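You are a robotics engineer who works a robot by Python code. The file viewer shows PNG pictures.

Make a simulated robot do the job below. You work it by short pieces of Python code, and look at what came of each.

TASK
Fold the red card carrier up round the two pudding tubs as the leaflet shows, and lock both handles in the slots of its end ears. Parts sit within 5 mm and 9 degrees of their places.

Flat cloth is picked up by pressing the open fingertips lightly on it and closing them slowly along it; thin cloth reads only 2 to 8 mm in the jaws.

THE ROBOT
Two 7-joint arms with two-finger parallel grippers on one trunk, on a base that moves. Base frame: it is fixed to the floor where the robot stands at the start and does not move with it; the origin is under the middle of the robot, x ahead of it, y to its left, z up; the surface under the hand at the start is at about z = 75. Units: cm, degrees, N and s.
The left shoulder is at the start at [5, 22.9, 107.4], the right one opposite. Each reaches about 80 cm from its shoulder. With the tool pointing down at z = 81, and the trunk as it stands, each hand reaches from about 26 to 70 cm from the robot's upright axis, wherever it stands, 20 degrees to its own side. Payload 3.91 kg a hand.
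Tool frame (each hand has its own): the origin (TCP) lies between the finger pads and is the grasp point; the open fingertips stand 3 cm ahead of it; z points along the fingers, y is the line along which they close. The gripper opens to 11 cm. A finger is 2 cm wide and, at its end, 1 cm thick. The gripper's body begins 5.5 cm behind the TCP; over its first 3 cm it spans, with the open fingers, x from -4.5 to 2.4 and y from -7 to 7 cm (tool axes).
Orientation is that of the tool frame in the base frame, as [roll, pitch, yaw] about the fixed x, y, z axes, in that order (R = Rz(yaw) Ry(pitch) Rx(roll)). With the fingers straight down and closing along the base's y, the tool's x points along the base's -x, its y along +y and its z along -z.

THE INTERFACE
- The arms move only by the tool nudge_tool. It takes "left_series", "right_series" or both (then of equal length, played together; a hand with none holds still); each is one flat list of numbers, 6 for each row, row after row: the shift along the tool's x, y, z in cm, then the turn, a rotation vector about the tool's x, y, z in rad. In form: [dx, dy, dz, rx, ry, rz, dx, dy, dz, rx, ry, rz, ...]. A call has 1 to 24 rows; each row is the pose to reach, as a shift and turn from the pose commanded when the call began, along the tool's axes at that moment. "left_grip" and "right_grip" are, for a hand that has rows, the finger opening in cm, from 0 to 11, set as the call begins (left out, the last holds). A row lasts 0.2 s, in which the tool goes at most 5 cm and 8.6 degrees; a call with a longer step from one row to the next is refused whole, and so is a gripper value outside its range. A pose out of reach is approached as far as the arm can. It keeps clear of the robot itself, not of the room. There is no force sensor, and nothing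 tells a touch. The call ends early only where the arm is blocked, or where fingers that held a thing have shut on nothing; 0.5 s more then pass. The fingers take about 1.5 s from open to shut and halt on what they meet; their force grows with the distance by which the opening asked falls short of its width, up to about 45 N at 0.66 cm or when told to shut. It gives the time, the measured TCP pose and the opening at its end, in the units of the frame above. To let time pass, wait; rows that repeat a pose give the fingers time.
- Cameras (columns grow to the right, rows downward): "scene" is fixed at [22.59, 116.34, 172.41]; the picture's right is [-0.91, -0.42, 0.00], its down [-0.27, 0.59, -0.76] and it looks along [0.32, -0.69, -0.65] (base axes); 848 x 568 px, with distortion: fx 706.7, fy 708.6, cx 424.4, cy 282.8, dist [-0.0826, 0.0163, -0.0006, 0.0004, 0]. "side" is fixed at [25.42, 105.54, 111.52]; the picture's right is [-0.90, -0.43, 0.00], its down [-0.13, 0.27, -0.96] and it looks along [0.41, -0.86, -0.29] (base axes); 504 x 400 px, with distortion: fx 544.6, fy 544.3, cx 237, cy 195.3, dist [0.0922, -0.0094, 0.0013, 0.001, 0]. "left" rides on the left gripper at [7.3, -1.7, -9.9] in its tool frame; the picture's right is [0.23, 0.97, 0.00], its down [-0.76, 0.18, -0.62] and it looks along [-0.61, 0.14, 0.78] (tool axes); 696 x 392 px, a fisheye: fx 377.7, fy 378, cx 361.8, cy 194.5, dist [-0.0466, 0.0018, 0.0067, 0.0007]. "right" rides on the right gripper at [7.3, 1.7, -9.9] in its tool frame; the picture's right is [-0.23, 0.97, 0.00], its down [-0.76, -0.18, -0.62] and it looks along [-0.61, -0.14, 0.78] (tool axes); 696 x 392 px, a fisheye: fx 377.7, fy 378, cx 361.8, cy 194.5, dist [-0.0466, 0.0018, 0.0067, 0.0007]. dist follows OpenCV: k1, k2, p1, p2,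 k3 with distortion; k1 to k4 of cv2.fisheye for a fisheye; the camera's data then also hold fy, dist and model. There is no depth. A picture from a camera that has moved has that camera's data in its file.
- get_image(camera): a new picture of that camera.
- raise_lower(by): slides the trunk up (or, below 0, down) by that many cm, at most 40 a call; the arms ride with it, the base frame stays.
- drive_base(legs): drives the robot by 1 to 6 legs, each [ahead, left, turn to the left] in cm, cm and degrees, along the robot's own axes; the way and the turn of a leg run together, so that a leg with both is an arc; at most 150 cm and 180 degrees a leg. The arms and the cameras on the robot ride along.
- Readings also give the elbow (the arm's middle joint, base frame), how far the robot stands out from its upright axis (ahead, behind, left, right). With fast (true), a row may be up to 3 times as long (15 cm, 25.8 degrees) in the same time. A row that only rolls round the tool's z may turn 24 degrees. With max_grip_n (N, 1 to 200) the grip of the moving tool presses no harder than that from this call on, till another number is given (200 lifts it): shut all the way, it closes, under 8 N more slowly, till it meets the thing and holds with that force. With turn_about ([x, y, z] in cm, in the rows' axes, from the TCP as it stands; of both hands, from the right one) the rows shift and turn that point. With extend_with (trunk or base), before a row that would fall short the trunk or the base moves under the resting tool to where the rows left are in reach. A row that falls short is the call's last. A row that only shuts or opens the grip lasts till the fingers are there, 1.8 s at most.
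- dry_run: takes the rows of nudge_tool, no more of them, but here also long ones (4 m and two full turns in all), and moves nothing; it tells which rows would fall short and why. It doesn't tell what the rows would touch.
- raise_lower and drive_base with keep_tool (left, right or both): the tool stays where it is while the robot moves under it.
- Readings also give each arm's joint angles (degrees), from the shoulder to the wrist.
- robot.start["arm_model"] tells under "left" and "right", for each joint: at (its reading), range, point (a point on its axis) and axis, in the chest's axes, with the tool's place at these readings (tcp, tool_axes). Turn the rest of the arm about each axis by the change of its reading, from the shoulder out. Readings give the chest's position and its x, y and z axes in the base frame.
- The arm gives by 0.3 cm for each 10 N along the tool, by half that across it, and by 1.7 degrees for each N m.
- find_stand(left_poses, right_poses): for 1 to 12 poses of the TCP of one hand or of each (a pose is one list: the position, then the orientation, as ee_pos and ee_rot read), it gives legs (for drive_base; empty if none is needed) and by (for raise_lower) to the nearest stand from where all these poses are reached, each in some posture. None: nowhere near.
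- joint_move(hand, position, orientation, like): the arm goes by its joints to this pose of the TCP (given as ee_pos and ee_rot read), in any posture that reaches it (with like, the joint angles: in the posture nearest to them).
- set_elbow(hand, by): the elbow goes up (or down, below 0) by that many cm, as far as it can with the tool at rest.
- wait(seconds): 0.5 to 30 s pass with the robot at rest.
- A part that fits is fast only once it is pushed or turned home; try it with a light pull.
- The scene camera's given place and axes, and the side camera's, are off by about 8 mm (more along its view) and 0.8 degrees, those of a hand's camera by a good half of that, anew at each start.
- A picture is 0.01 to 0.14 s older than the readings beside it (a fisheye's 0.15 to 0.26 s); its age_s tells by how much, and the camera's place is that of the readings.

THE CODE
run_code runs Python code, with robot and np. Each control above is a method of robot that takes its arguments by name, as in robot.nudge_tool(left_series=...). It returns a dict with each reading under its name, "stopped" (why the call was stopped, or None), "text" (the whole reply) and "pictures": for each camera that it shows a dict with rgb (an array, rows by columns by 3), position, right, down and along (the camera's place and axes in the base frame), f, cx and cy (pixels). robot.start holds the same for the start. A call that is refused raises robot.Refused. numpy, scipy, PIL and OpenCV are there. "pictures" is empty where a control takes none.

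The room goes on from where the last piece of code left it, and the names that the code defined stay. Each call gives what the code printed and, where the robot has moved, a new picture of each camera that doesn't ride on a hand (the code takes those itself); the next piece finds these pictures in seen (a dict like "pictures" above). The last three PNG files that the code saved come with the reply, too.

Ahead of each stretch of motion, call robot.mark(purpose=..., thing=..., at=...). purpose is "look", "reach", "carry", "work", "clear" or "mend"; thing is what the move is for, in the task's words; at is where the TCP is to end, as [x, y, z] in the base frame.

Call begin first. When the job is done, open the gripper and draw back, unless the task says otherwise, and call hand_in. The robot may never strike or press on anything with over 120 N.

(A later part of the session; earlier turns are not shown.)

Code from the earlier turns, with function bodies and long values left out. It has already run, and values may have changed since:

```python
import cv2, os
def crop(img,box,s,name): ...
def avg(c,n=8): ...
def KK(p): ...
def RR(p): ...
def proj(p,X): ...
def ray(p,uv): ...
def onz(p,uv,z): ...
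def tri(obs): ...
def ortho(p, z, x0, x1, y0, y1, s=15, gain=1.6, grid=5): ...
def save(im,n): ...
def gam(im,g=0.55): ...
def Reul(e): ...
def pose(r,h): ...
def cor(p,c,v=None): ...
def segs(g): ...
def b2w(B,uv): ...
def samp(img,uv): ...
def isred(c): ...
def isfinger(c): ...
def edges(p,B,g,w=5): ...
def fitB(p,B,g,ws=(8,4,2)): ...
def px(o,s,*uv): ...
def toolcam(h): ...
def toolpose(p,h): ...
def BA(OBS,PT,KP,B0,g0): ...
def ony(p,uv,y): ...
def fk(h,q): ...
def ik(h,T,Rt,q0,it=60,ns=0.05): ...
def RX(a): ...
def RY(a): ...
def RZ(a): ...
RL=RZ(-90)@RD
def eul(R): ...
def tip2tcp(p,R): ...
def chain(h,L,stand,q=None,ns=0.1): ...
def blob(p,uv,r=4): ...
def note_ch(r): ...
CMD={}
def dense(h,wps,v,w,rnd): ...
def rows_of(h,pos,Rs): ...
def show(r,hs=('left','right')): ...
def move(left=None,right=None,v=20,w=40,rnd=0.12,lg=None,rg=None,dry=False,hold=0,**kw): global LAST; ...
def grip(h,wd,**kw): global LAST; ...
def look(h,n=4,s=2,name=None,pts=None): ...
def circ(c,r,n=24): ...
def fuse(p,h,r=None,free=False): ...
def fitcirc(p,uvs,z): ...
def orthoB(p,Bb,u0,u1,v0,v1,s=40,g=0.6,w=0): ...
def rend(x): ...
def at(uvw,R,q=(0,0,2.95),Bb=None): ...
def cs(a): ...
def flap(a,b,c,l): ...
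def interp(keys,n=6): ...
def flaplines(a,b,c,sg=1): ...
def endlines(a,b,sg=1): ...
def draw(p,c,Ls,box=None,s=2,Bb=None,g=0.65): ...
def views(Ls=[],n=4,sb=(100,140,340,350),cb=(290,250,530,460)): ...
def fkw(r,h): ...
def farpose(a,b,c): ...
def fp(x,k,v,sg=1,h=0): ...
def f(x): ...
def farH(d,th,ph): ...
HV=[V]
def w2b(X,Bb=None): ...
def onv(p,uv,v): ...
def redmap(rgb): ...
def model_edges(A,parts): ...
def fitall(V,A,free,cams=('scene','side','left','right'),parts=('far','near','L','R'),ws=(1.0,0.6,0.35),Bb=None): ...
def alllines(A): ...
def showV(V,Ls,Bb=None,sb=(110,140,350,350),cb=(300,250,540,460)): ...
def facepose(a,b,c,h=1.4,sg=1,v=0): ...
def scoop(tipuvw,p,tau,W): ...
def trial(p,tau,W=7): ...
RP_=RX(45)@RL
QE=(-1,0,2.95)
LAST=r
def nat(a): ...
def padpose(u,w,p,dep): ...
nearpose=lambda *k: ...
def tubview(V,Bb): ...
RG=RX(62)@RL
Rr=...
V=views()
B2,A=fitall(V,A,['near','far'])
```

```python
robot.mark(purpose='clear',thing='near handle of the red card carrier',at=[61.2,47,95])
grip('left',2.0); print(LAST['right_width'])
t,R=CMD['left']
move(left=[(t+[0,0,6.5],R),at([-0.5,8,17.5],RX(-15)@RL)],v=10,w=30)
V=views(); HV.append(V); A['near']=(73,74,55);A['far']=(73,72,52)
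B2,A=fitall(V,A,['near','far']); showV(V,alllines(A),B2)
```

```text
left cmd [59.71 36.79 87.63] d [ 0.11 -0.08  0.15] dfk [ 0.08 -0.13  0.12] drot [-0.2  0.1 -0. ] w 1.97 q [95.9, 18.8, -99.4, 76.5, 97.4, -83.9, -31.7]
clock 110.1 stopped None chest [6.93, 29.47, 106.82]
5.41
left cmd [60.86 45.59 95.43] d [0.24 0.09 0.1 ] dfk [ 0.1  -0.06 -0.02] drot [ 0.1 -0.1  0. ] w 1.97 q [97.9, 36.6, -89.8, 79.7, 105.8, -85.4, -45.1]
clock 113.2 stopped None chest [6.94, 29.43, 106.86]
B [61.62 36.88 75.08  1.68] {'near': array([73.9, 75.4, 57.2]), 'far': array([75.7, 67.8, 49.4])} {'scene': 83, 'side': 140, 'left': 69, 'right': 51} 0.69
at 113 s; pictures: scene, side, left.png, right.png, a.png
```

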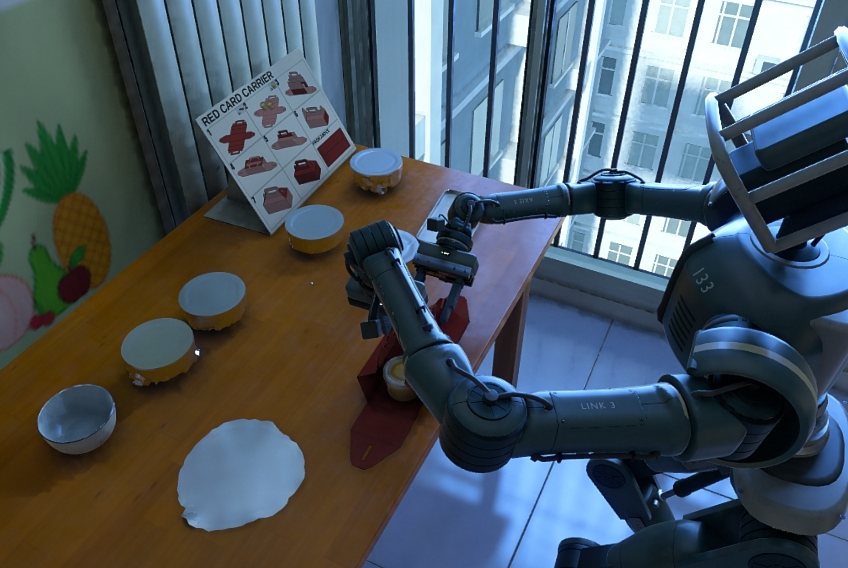

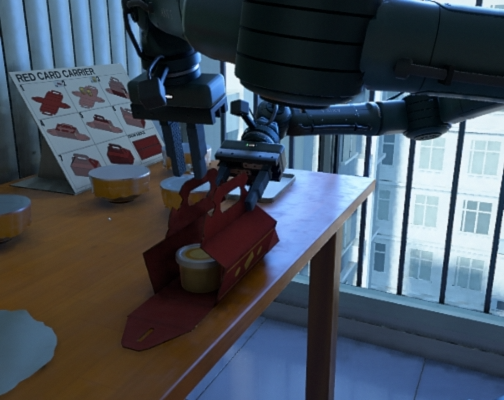

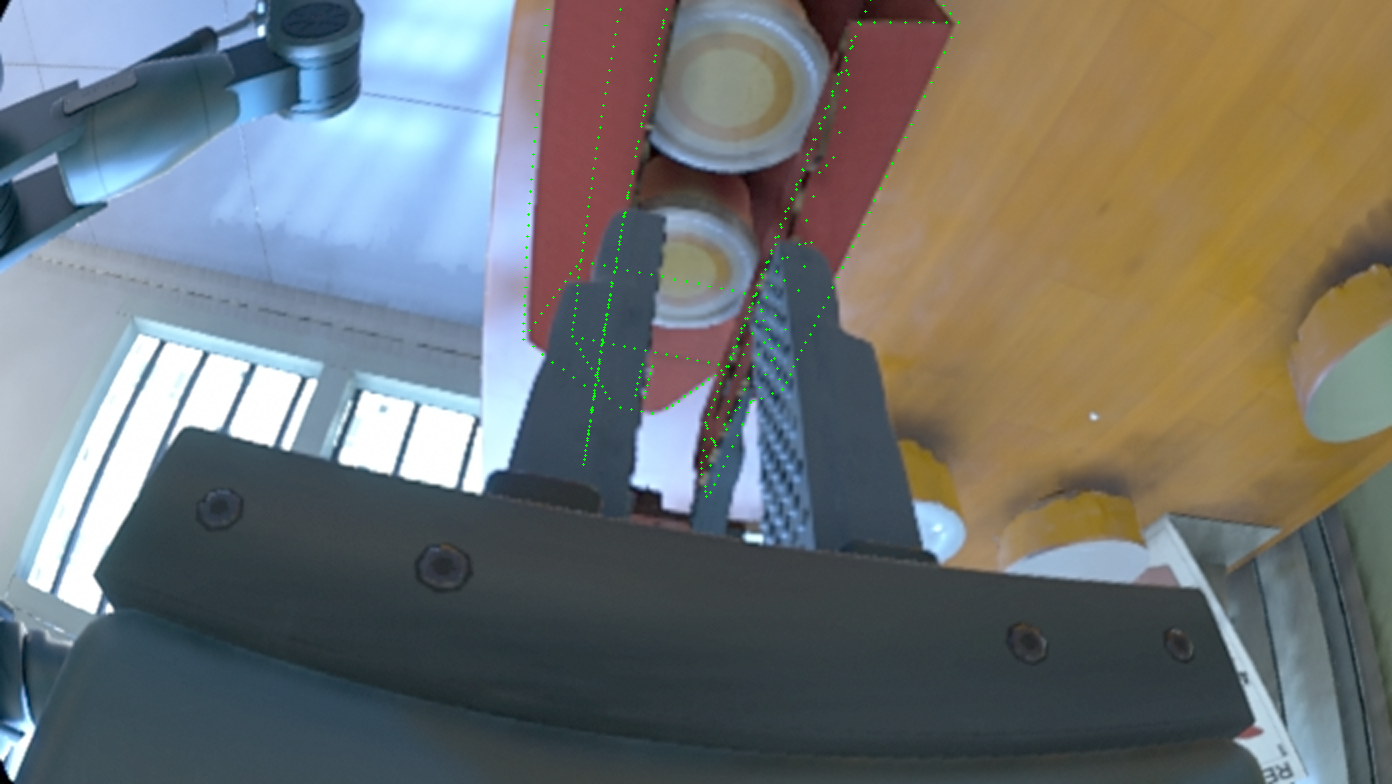

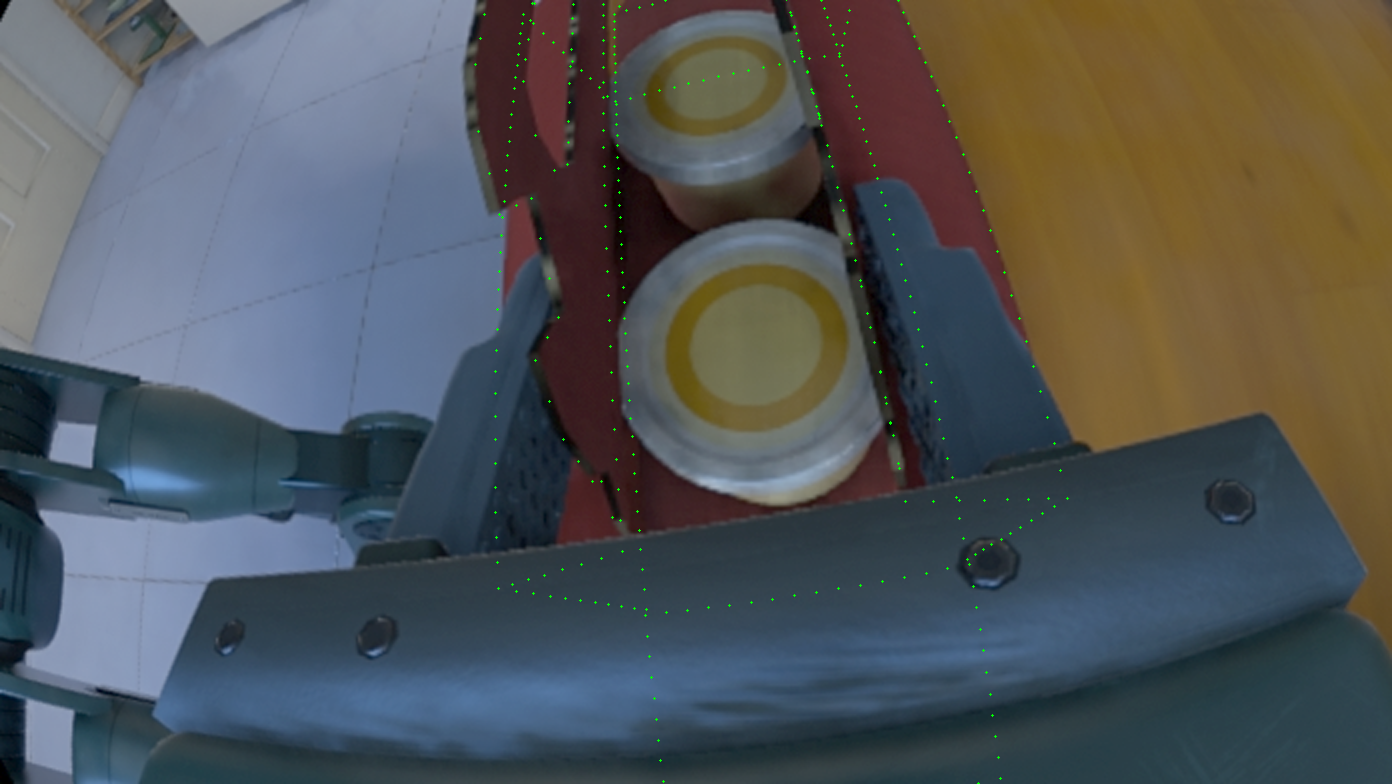

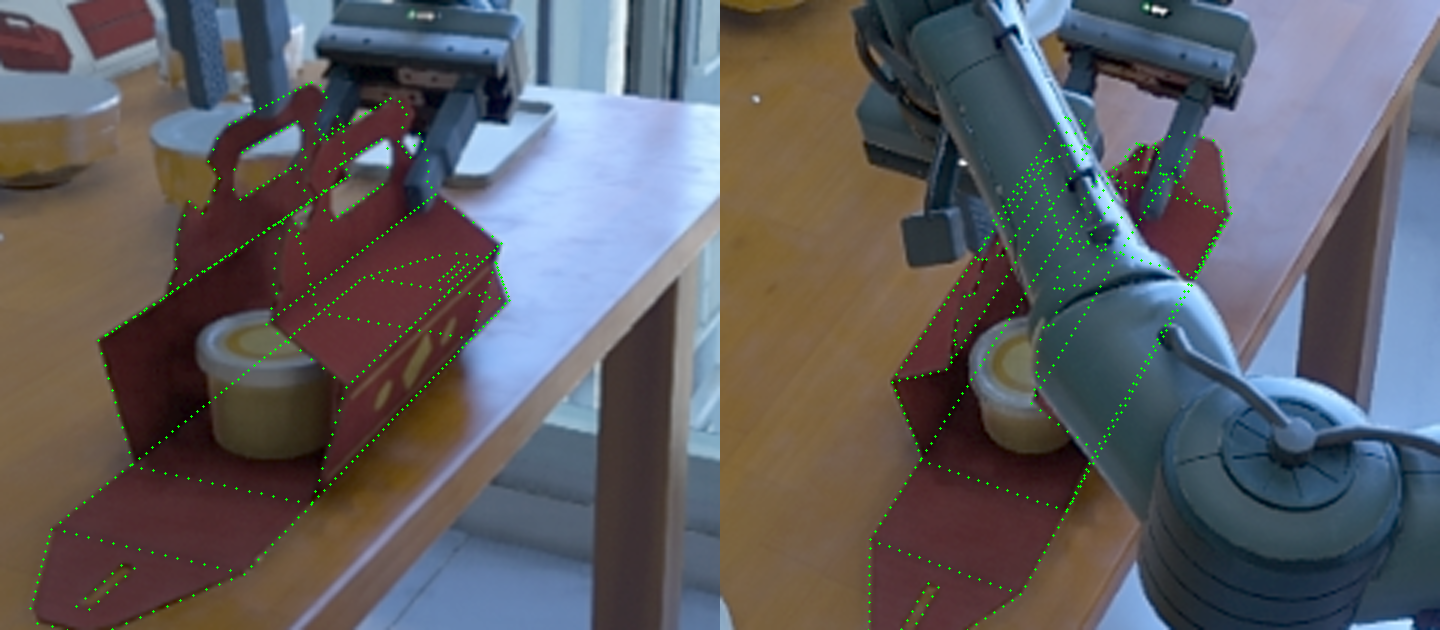

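```python
B=B2
robot.mark(purpose='work',thing='both handles of the red card carrier',at=at([0,-5.47,6.35],RG,QE)[0].tolist())
move(right=[at([0,-5.47,6.35],RG,QE)],v=2.2,rnd=0.1,rg=1.3,max_grip_n=40)
grip('right',0)
V=views(); HV.append(V); A['near']=(90,90,90);A['far']=(90,90,90)
B2,A=fitall(V,A,['near','far'],ws=(0.5,0.35)); showV(V,alllines(A),B2)
```

```text
right cmd [61.85 29.28 83.7 ] d [ 0.07 -0.05  0.24] dfk [0.05 0.02 0.2 ] drot [0.3 0.  0. ] w 1.27 q [61.8, 25.2, -67.2, 68.7, -60.1, 57.5, -71.4]
clock 116.1 stopped None chest [6.93, 29.44, 106.86]
right cmd [61.85 29.28 83.7 ] d [ 0.02 -0.03  0.12] dfk [ 0.06 -0.04  0.11] drot [ 0.1  0.  -0.1] w 0.36 q [61.8, 25.3, -67.3, 68.8, -60.3, 57.4, -71.1]
clock 116.8 stopped None chest [6.93, 29.44, 106.86]
B [61.61 36.87 75.08  1.69] {'near': array([91.8, 85.3, 87.5]), 'far': array([89.8, 89.4, 89.5])} {'scene': 60, 'side': 133, 'left': 117, 'right': 34} 0.7
at 117 s; pictures: scene, side, left.png, right.png, a.png
```

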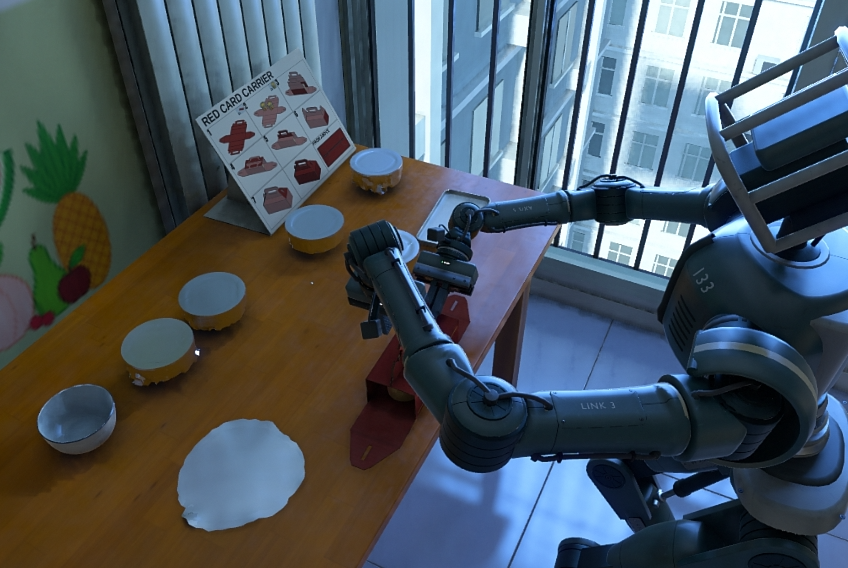

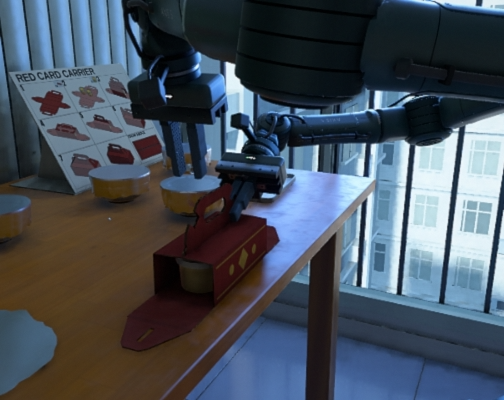

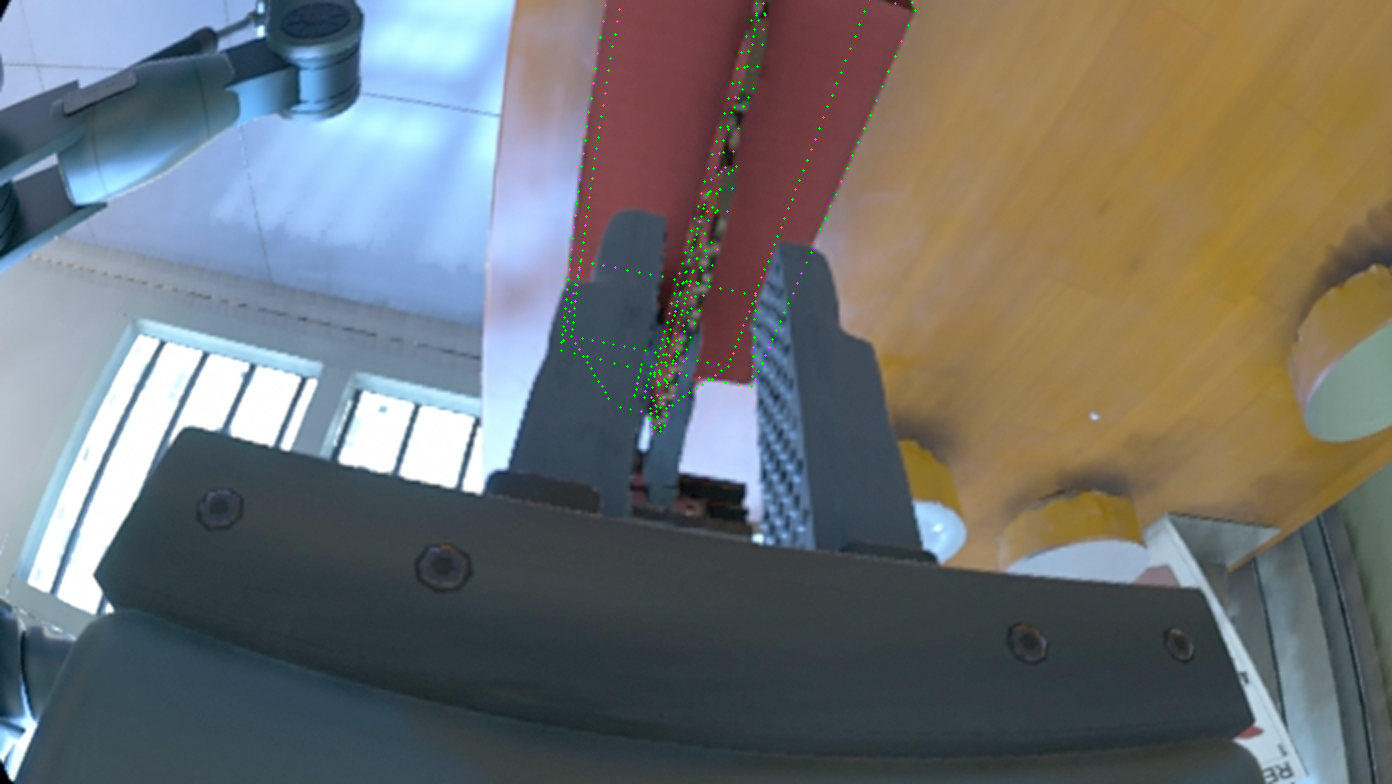

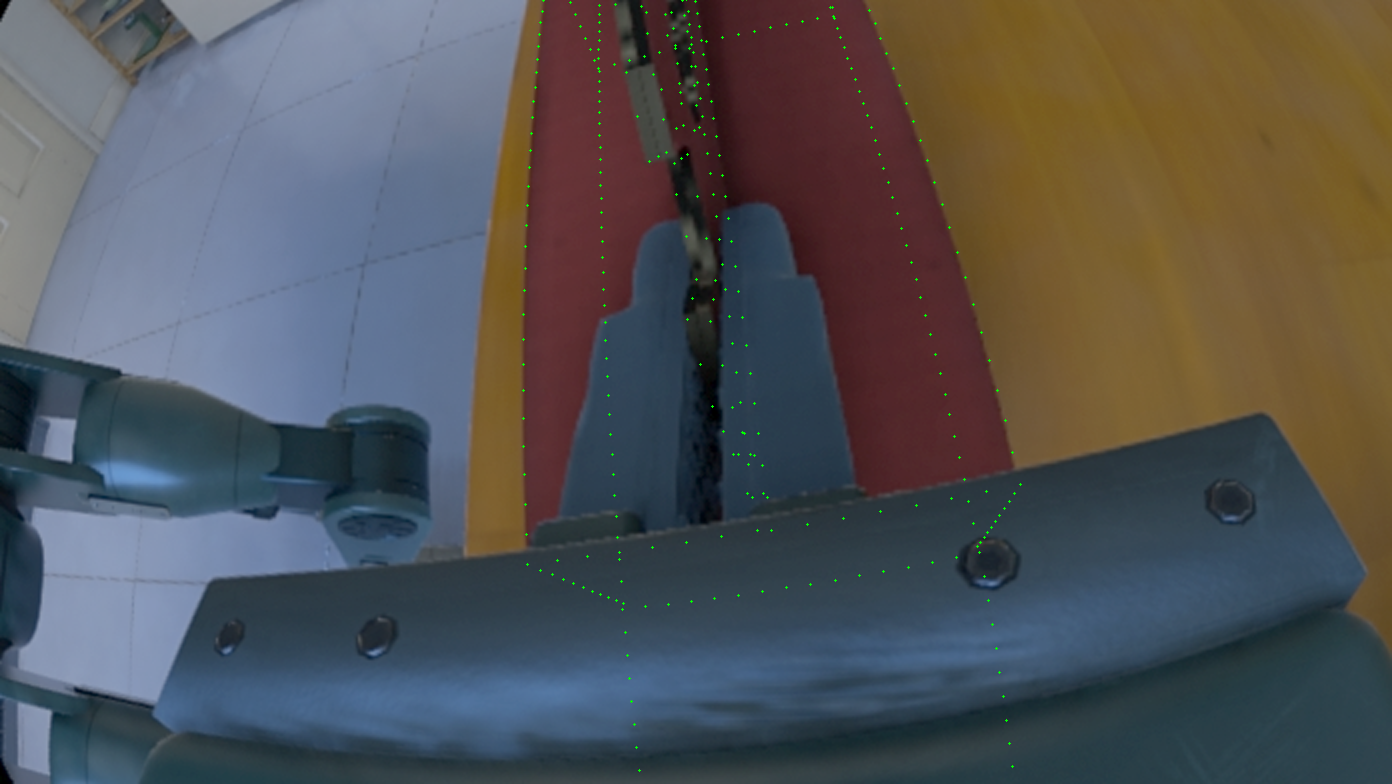

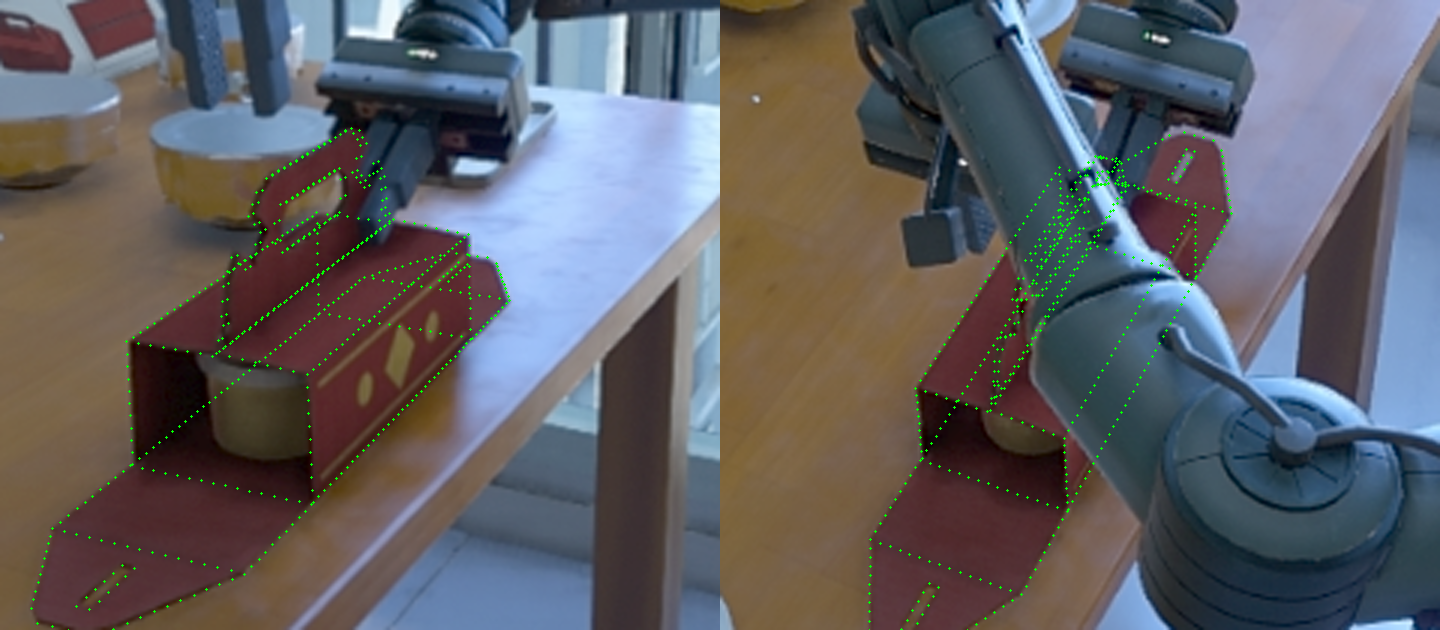

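```python
B=B2; HOLD=(CMD['right'][0].copy(),CMD['right'][1].copy())
def tipped(P,ang,v):
    c=b2w(B,[0,v,-0.08])[0]; Q=RZ(B[3])@RX(ang)@RZ(-B[3]); return (c+Q@(P[0]-c),Q@P[1])
RE=RX(-42)@RL
L=[at([0,18,13],RX(-30)@RL,QE),at([0,24.3,5],RE,QE),at([0,23.6,1.55],RE,QE)]
robot.mark(purpose='reach',thing='left end ear of the red card carrier',at=L[-1][0].tolist())
move(left=L,right=[tipped(HOLD,4.2,-10.2)],dry=True)
move(left=L,right=[tipped(HOLD,4.2,-10.2)],v={'left':[14,14,6],'right':2},w=30,lg=1.3)
V=views(); HV.append(V)
save(draw(V['side'],'side',[],(90,190,290,370),6),'a.png')
```

```text
10 rows; every row is in reach
left cmd [60.84 63.18 78.15] d [0.2  0.13 0.11] dfk [0.16 0.07 0.1 ] drot [-0.   0.1 -0.3] w 1.33 q [69.4, 51.3, -81.6, 54.6, 127.2, -77.0, -96.0]
right cmd [61.87 28.64 83.87] d [0.18 0.08 0.13] dfk [0.16 0.01 0.12] drot [-0.4  0.1  0. ] w 0.34 q [59.8, 25.6, -64.7, 67.8, -57.4, 58.3, -74.7]
clock 119.8 stopped None chest [6.94, 29.69, 106.78]
at 120 s; pictures: scene, side, left.png, right.png, a.png
```

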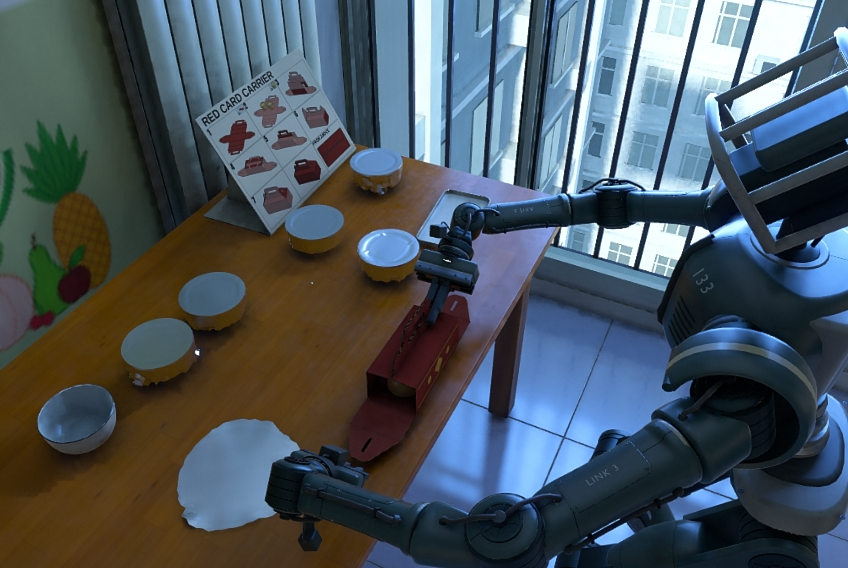

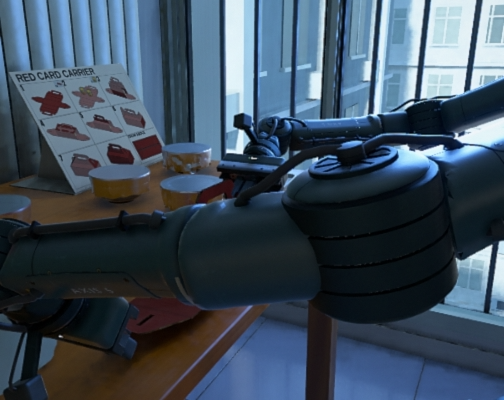

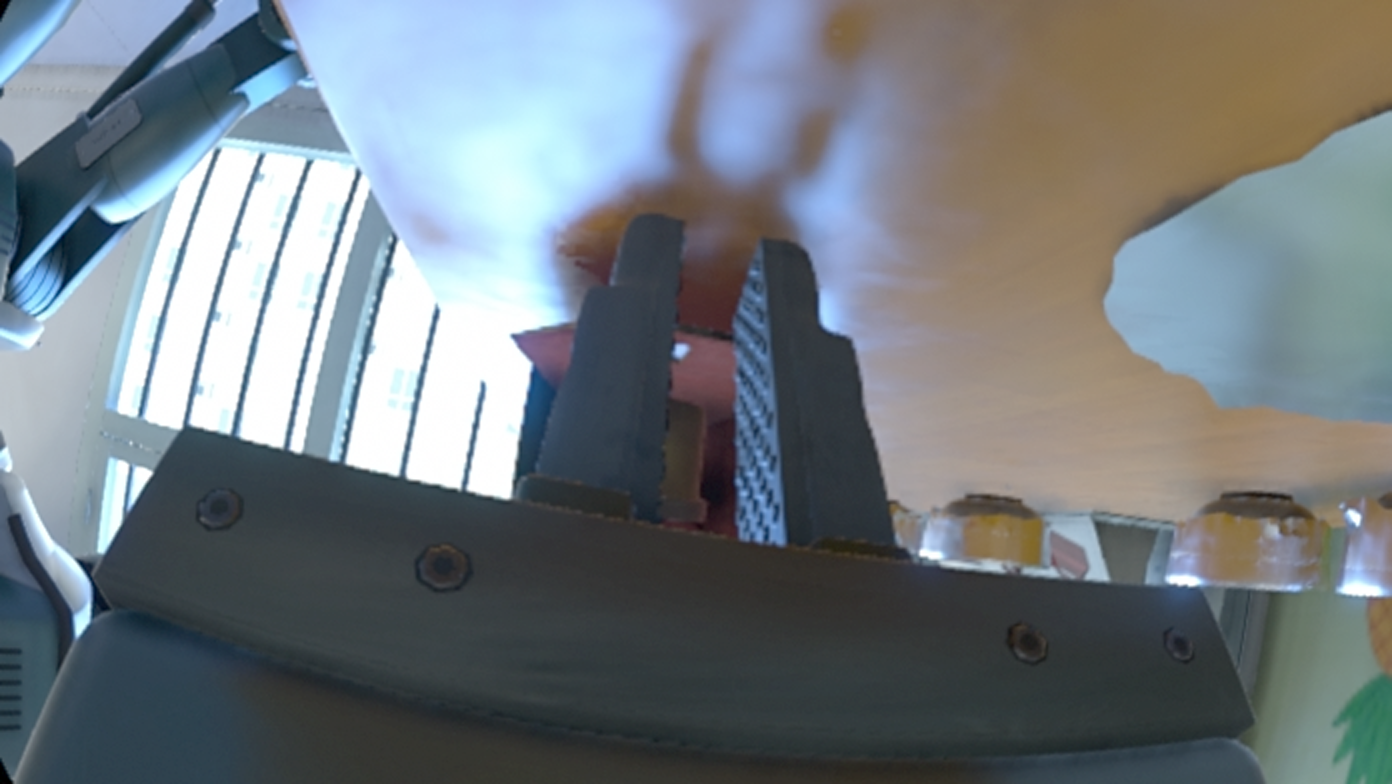

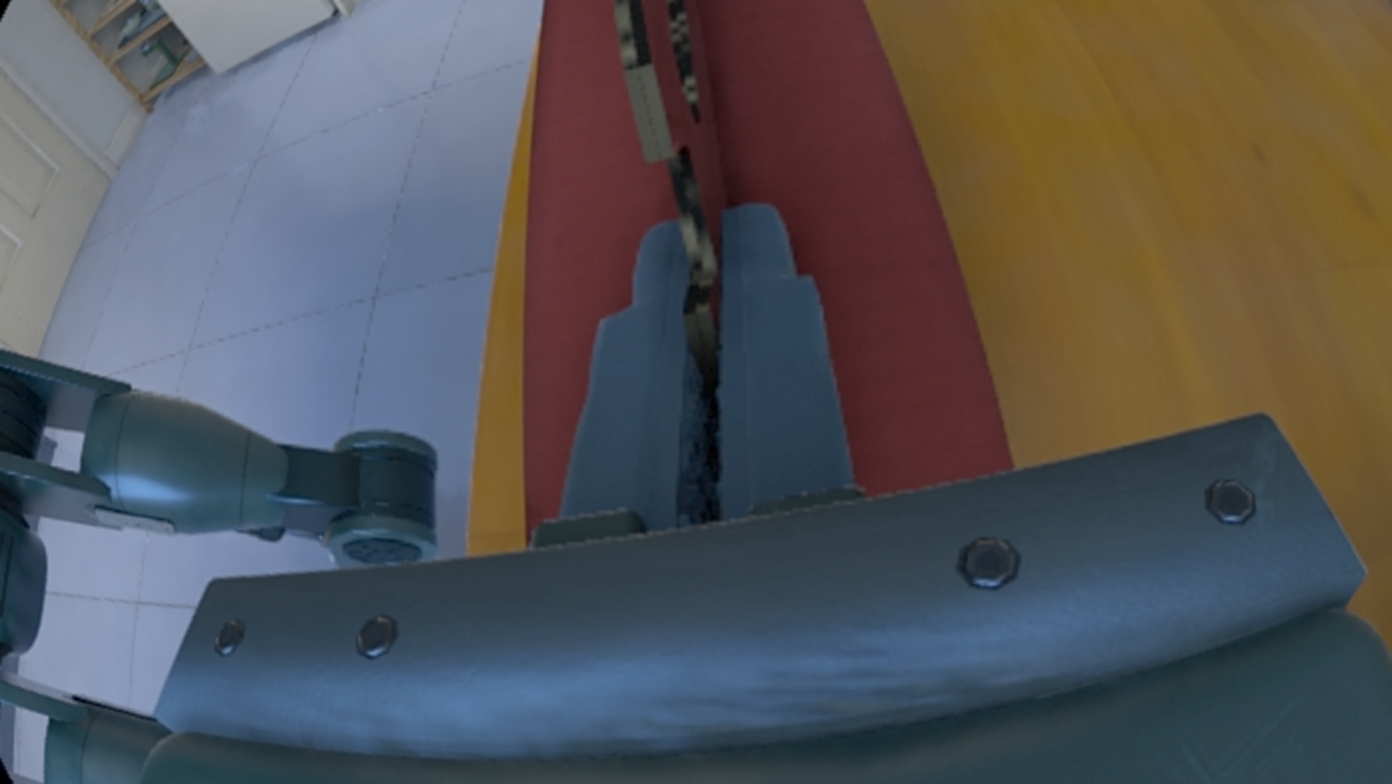

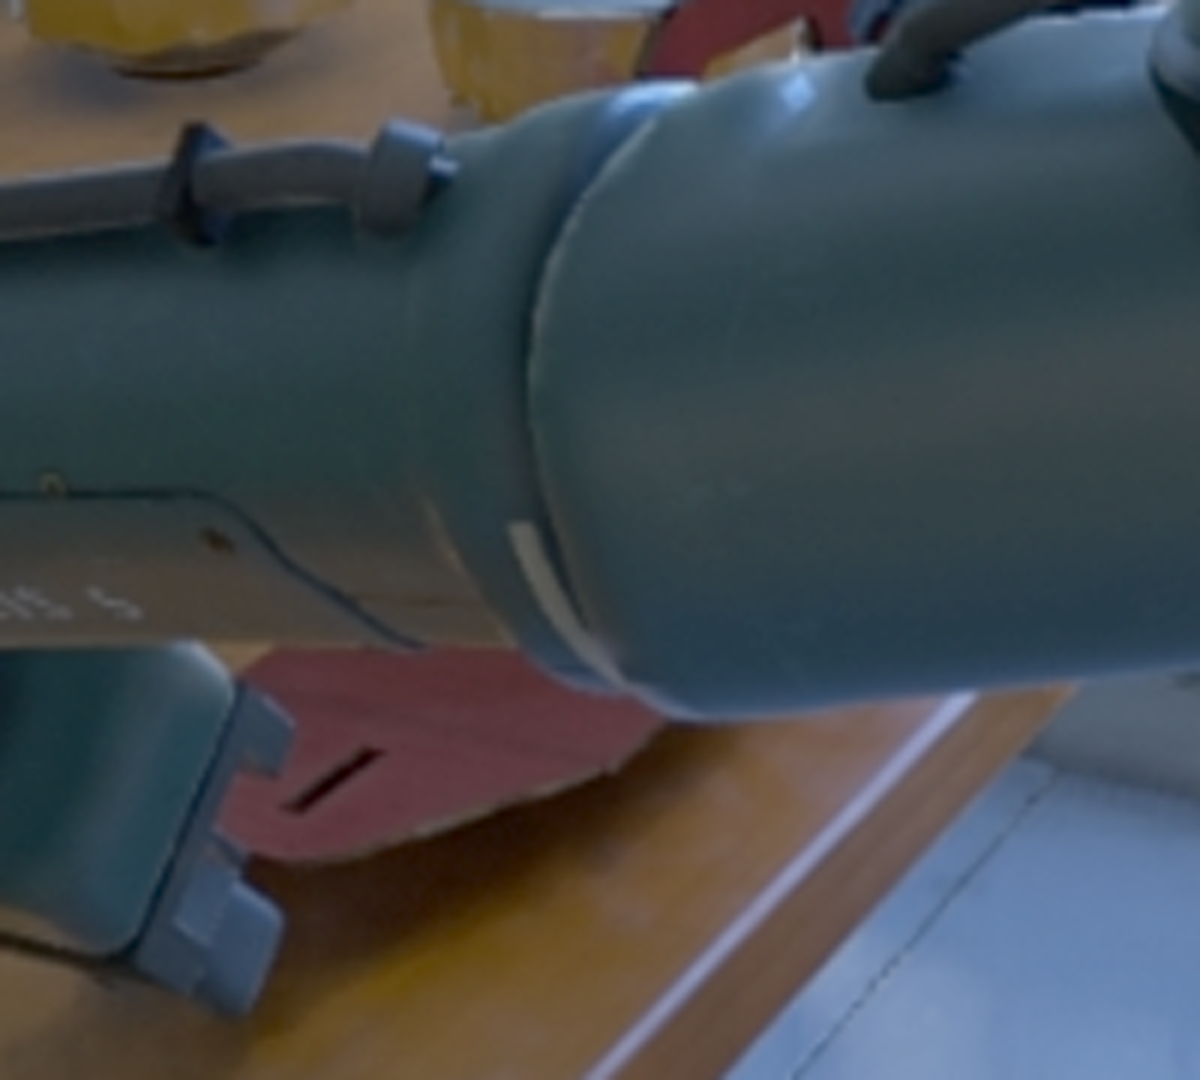

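```python
e=onv(cor(V['left'],'left'),px((0,0),2,705,327),22.7)[0]; tl,Rl=toolpose(V['left'],'left'); print(e,w2b(tl+Rl@QE))
assert 1.5<e[2]<2.4
extra=np.degrees((2.45-e[2])/33); print(extra)
def earpt(a,b,l,off=0.09): return np.array([10.2,0])+6.3*cs(a)+l*cs(a+b)+off*cs(a+b-90)
def sweep_pts():
    P=[earpt(a,b,6.27)-o*cs(48) for a,b,o in [(14,2,1.3),(22,3,1.35),(30,4,1.4),(38,4,1.45)]]
    P+=[earpt(a,b,l) for a,b,l in [(46,4,4.8),(54,5,4.75),(62,5,4.7),(70,6,4.7),(78,6,4.7),(87,7,4.7)]]
    return P
DL=np.array([-0.15,0,-0.08])
robot.mark(purpose='work',thing='left end wall of the red card carrier',at=at([0,*sweep_pts()[-1]],RE,QE)[0].tolist())
move(left=[at(DL+[0,23.2,1.5],RE,QE),at(DL+[0,21.85,1.5],RE,QE)],right=[tipped(HOLD,4.2+extra,-10.2),tipped(HOLD,4.2+extra,-10.2)],v={'left':[2,3],'right':2},w=5,rnd=0.06)
Lw=[at(DL+[0,*p],RE,QE) for p in sweep_pts()]
move(left=Lw[:4],right=[HOLD],v=5,w=5,rnd=0.08)
V=views(); HV.append(V); A['L']=(38,4); showV(V,alllines(A))
```

```text
[ 0.40605496 22.7         1.67526763] [[ 0.1603389  23.68278436  1.63774019]]
1.3451180389149922
left cmd [60.74 61.42 78.02] d [ 0.23 -0.05  0.04] dfk [0.09 0.05 0.03] drot [-0.   0.1 -0.3] w 1.33 q [69.7, 51.4, -83.3, 58.1, 127.5, -74.1, -93.8]
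right cmd [61.87 28.43 83.91] d [0.08 0.06 0.09] dfk [0.01 0.06 0.12] drot [-0.2  0.1  0.1] w 0.34 q [58.8, 25.7, -63.8, 67.6, -56.3, 58.6, -76.1]
clock 121.1 stopped None chest [6.93, 29.49, 106.93]
left cmd [60.82 58.49 83.45] d [ 0.11 -0.08  0.02] dfk [ 0.05 -0.05  0.07] drot [-0.   0.1 -0.3] w 1.33 q [74.4, 53.4, -81.7, 67.4, 125.1, -74.5, -83.6]
right cmd [61.85 29.28 83.7 ] d [ 0.06 -0.03  0.12] dfk [ 0.08 -0.04  0.16] drot [ 0.1 -0.1  0.1] w 0.34 q [61.7, 25.2, -67.1, 68.6, -60.3, 57.6, -71.4]
clock 123.0 stopped None chest [6.94, 29.47, 106.93]
at 123 s; pictures: scene, side, left.png, right.png, a.png
```

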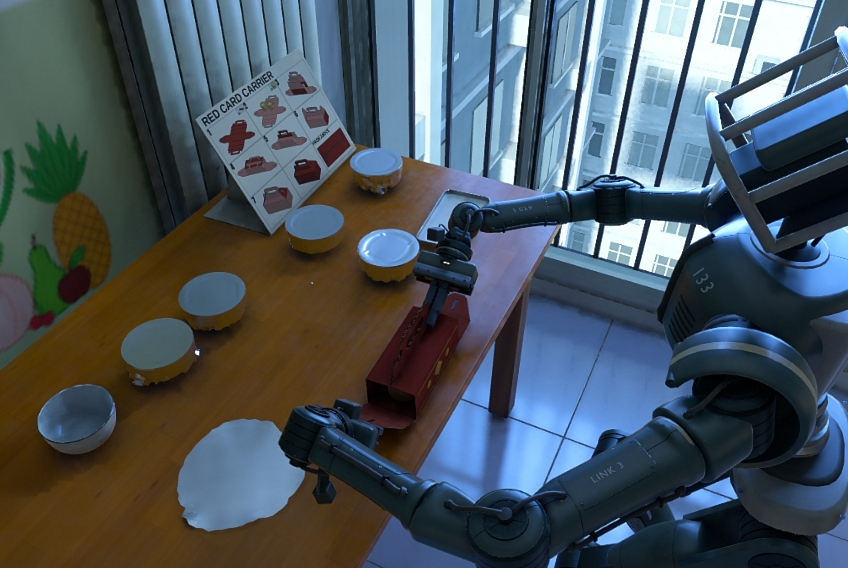

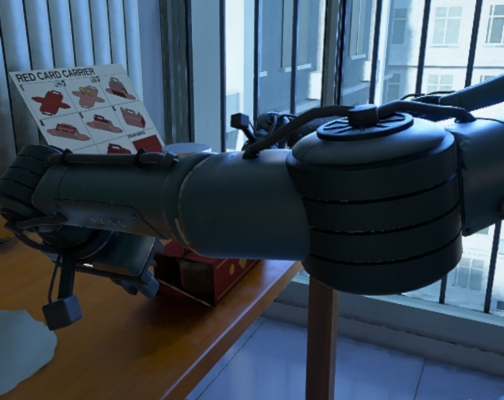

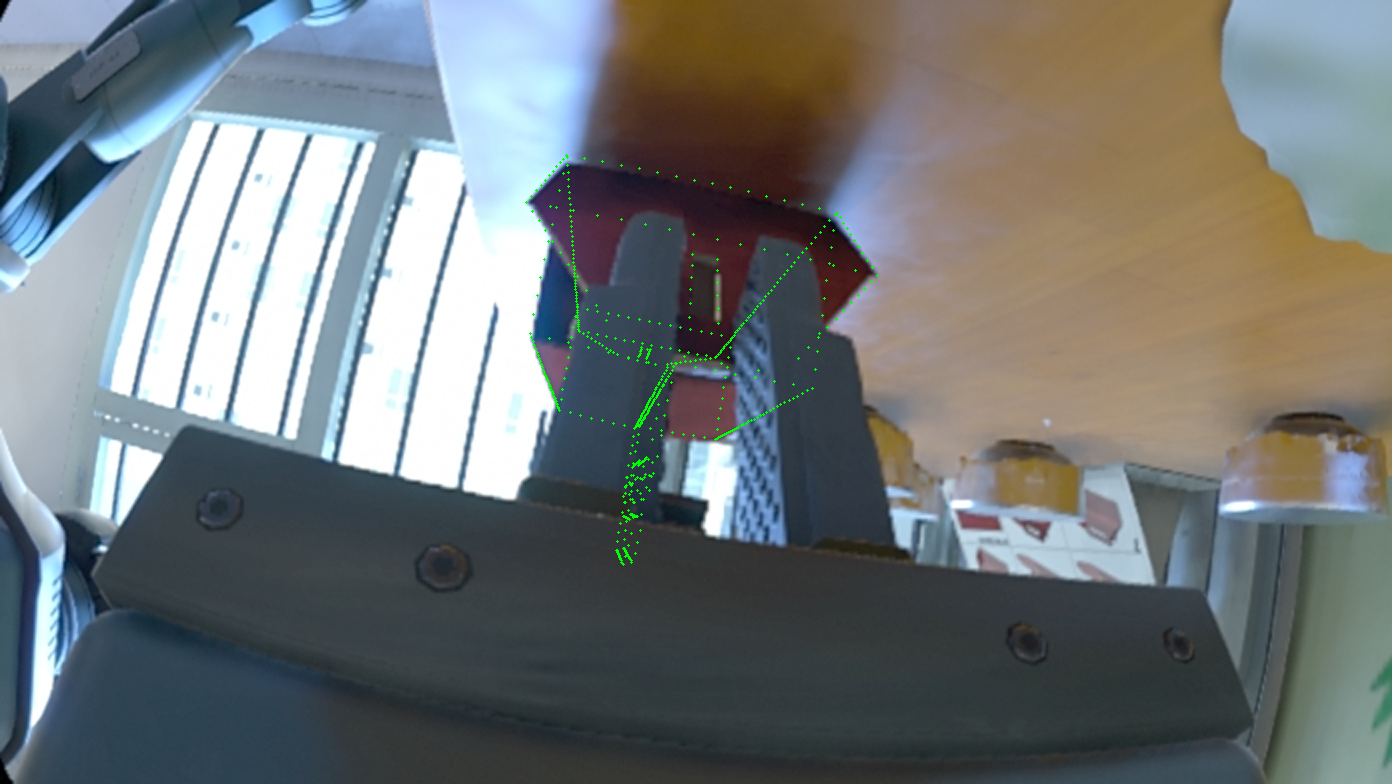

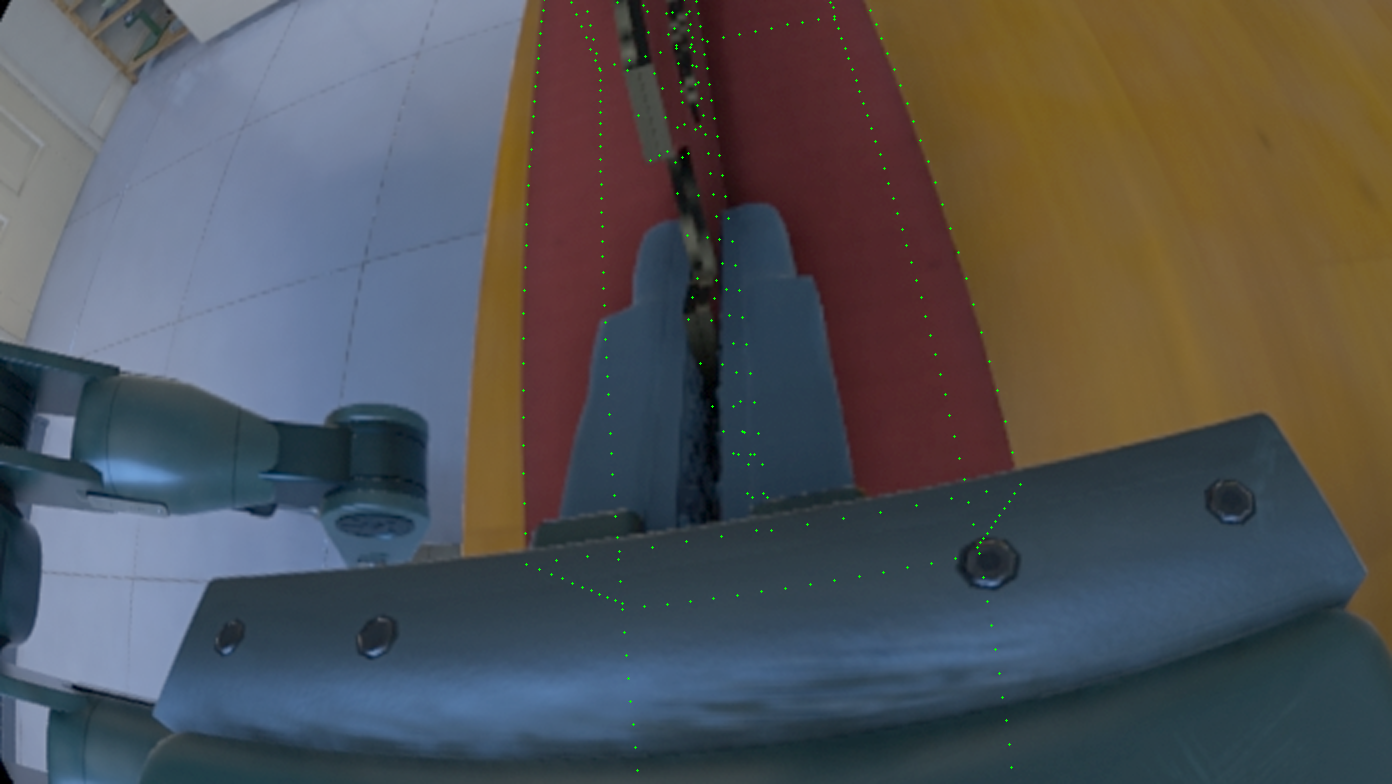

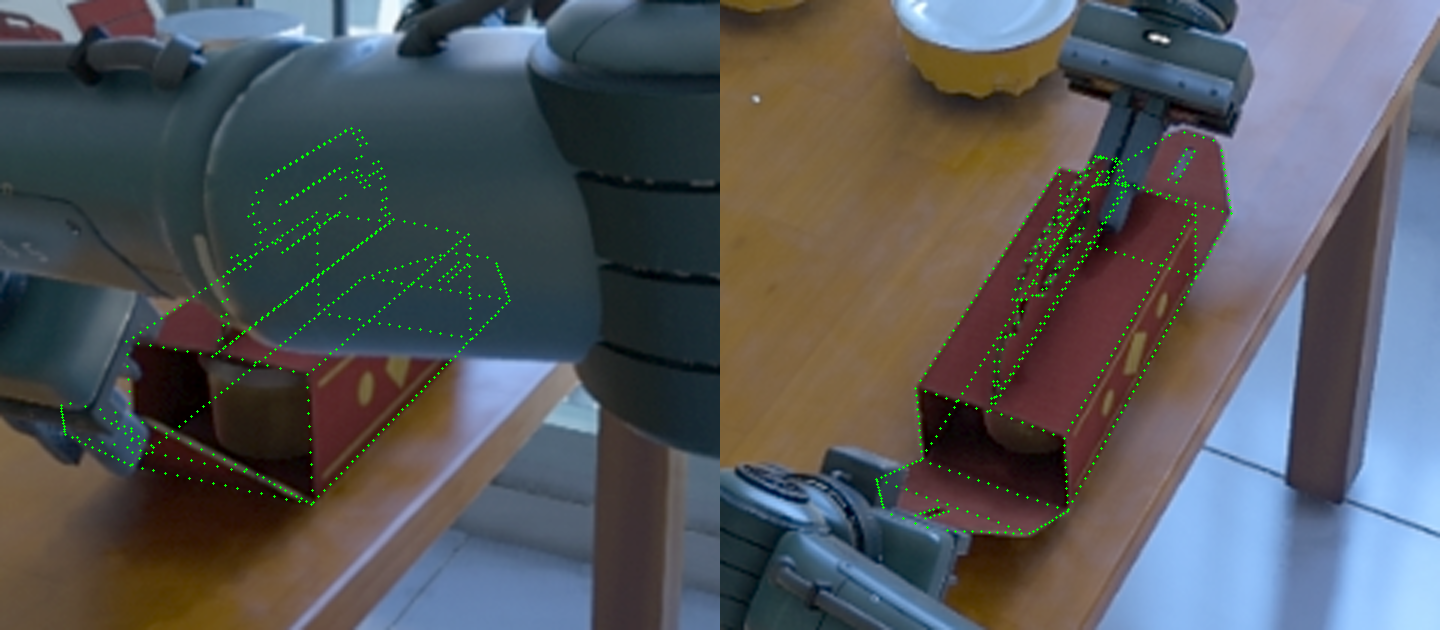

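```python
move(left=Lw[4:]+[at(DL+[0,*earpt(90,18,4.7)],RE,QE)],v=5,w=5,rnd=0.1)
V=views(); HV.append(V); A['L']=(90,18); B2,A=fitall(V,A,['L'],ws=(0.5,0.35)); showV(V,endlines(*A['L']),B2)
save(draw(V['left'],'left',[],(270,0,450,220),5,g=0.55),'right.png')
```

```text
left cmd [61.12 48.41 87.32] d [ 0.01  0.06 -0.01] dfk [-0.   -0.05  0.  ] drot [-0.   0.1 -0.3] w 1.32 q [79.6, 47.8, -83.4, 77.8, 121.7, -68.0, -67.5]
clock 126.3 stopped None chest [7.1, 29.58, 106.82]
B [61.6  36.9  75.08  1.81] {'L': array([93.4, 11.5])} {'scene': 48, 'side': 71, 'left': 81, 'right': 33} 0.89
at 126 s; pictures: scene, side, left.png, a.png, right.png
```

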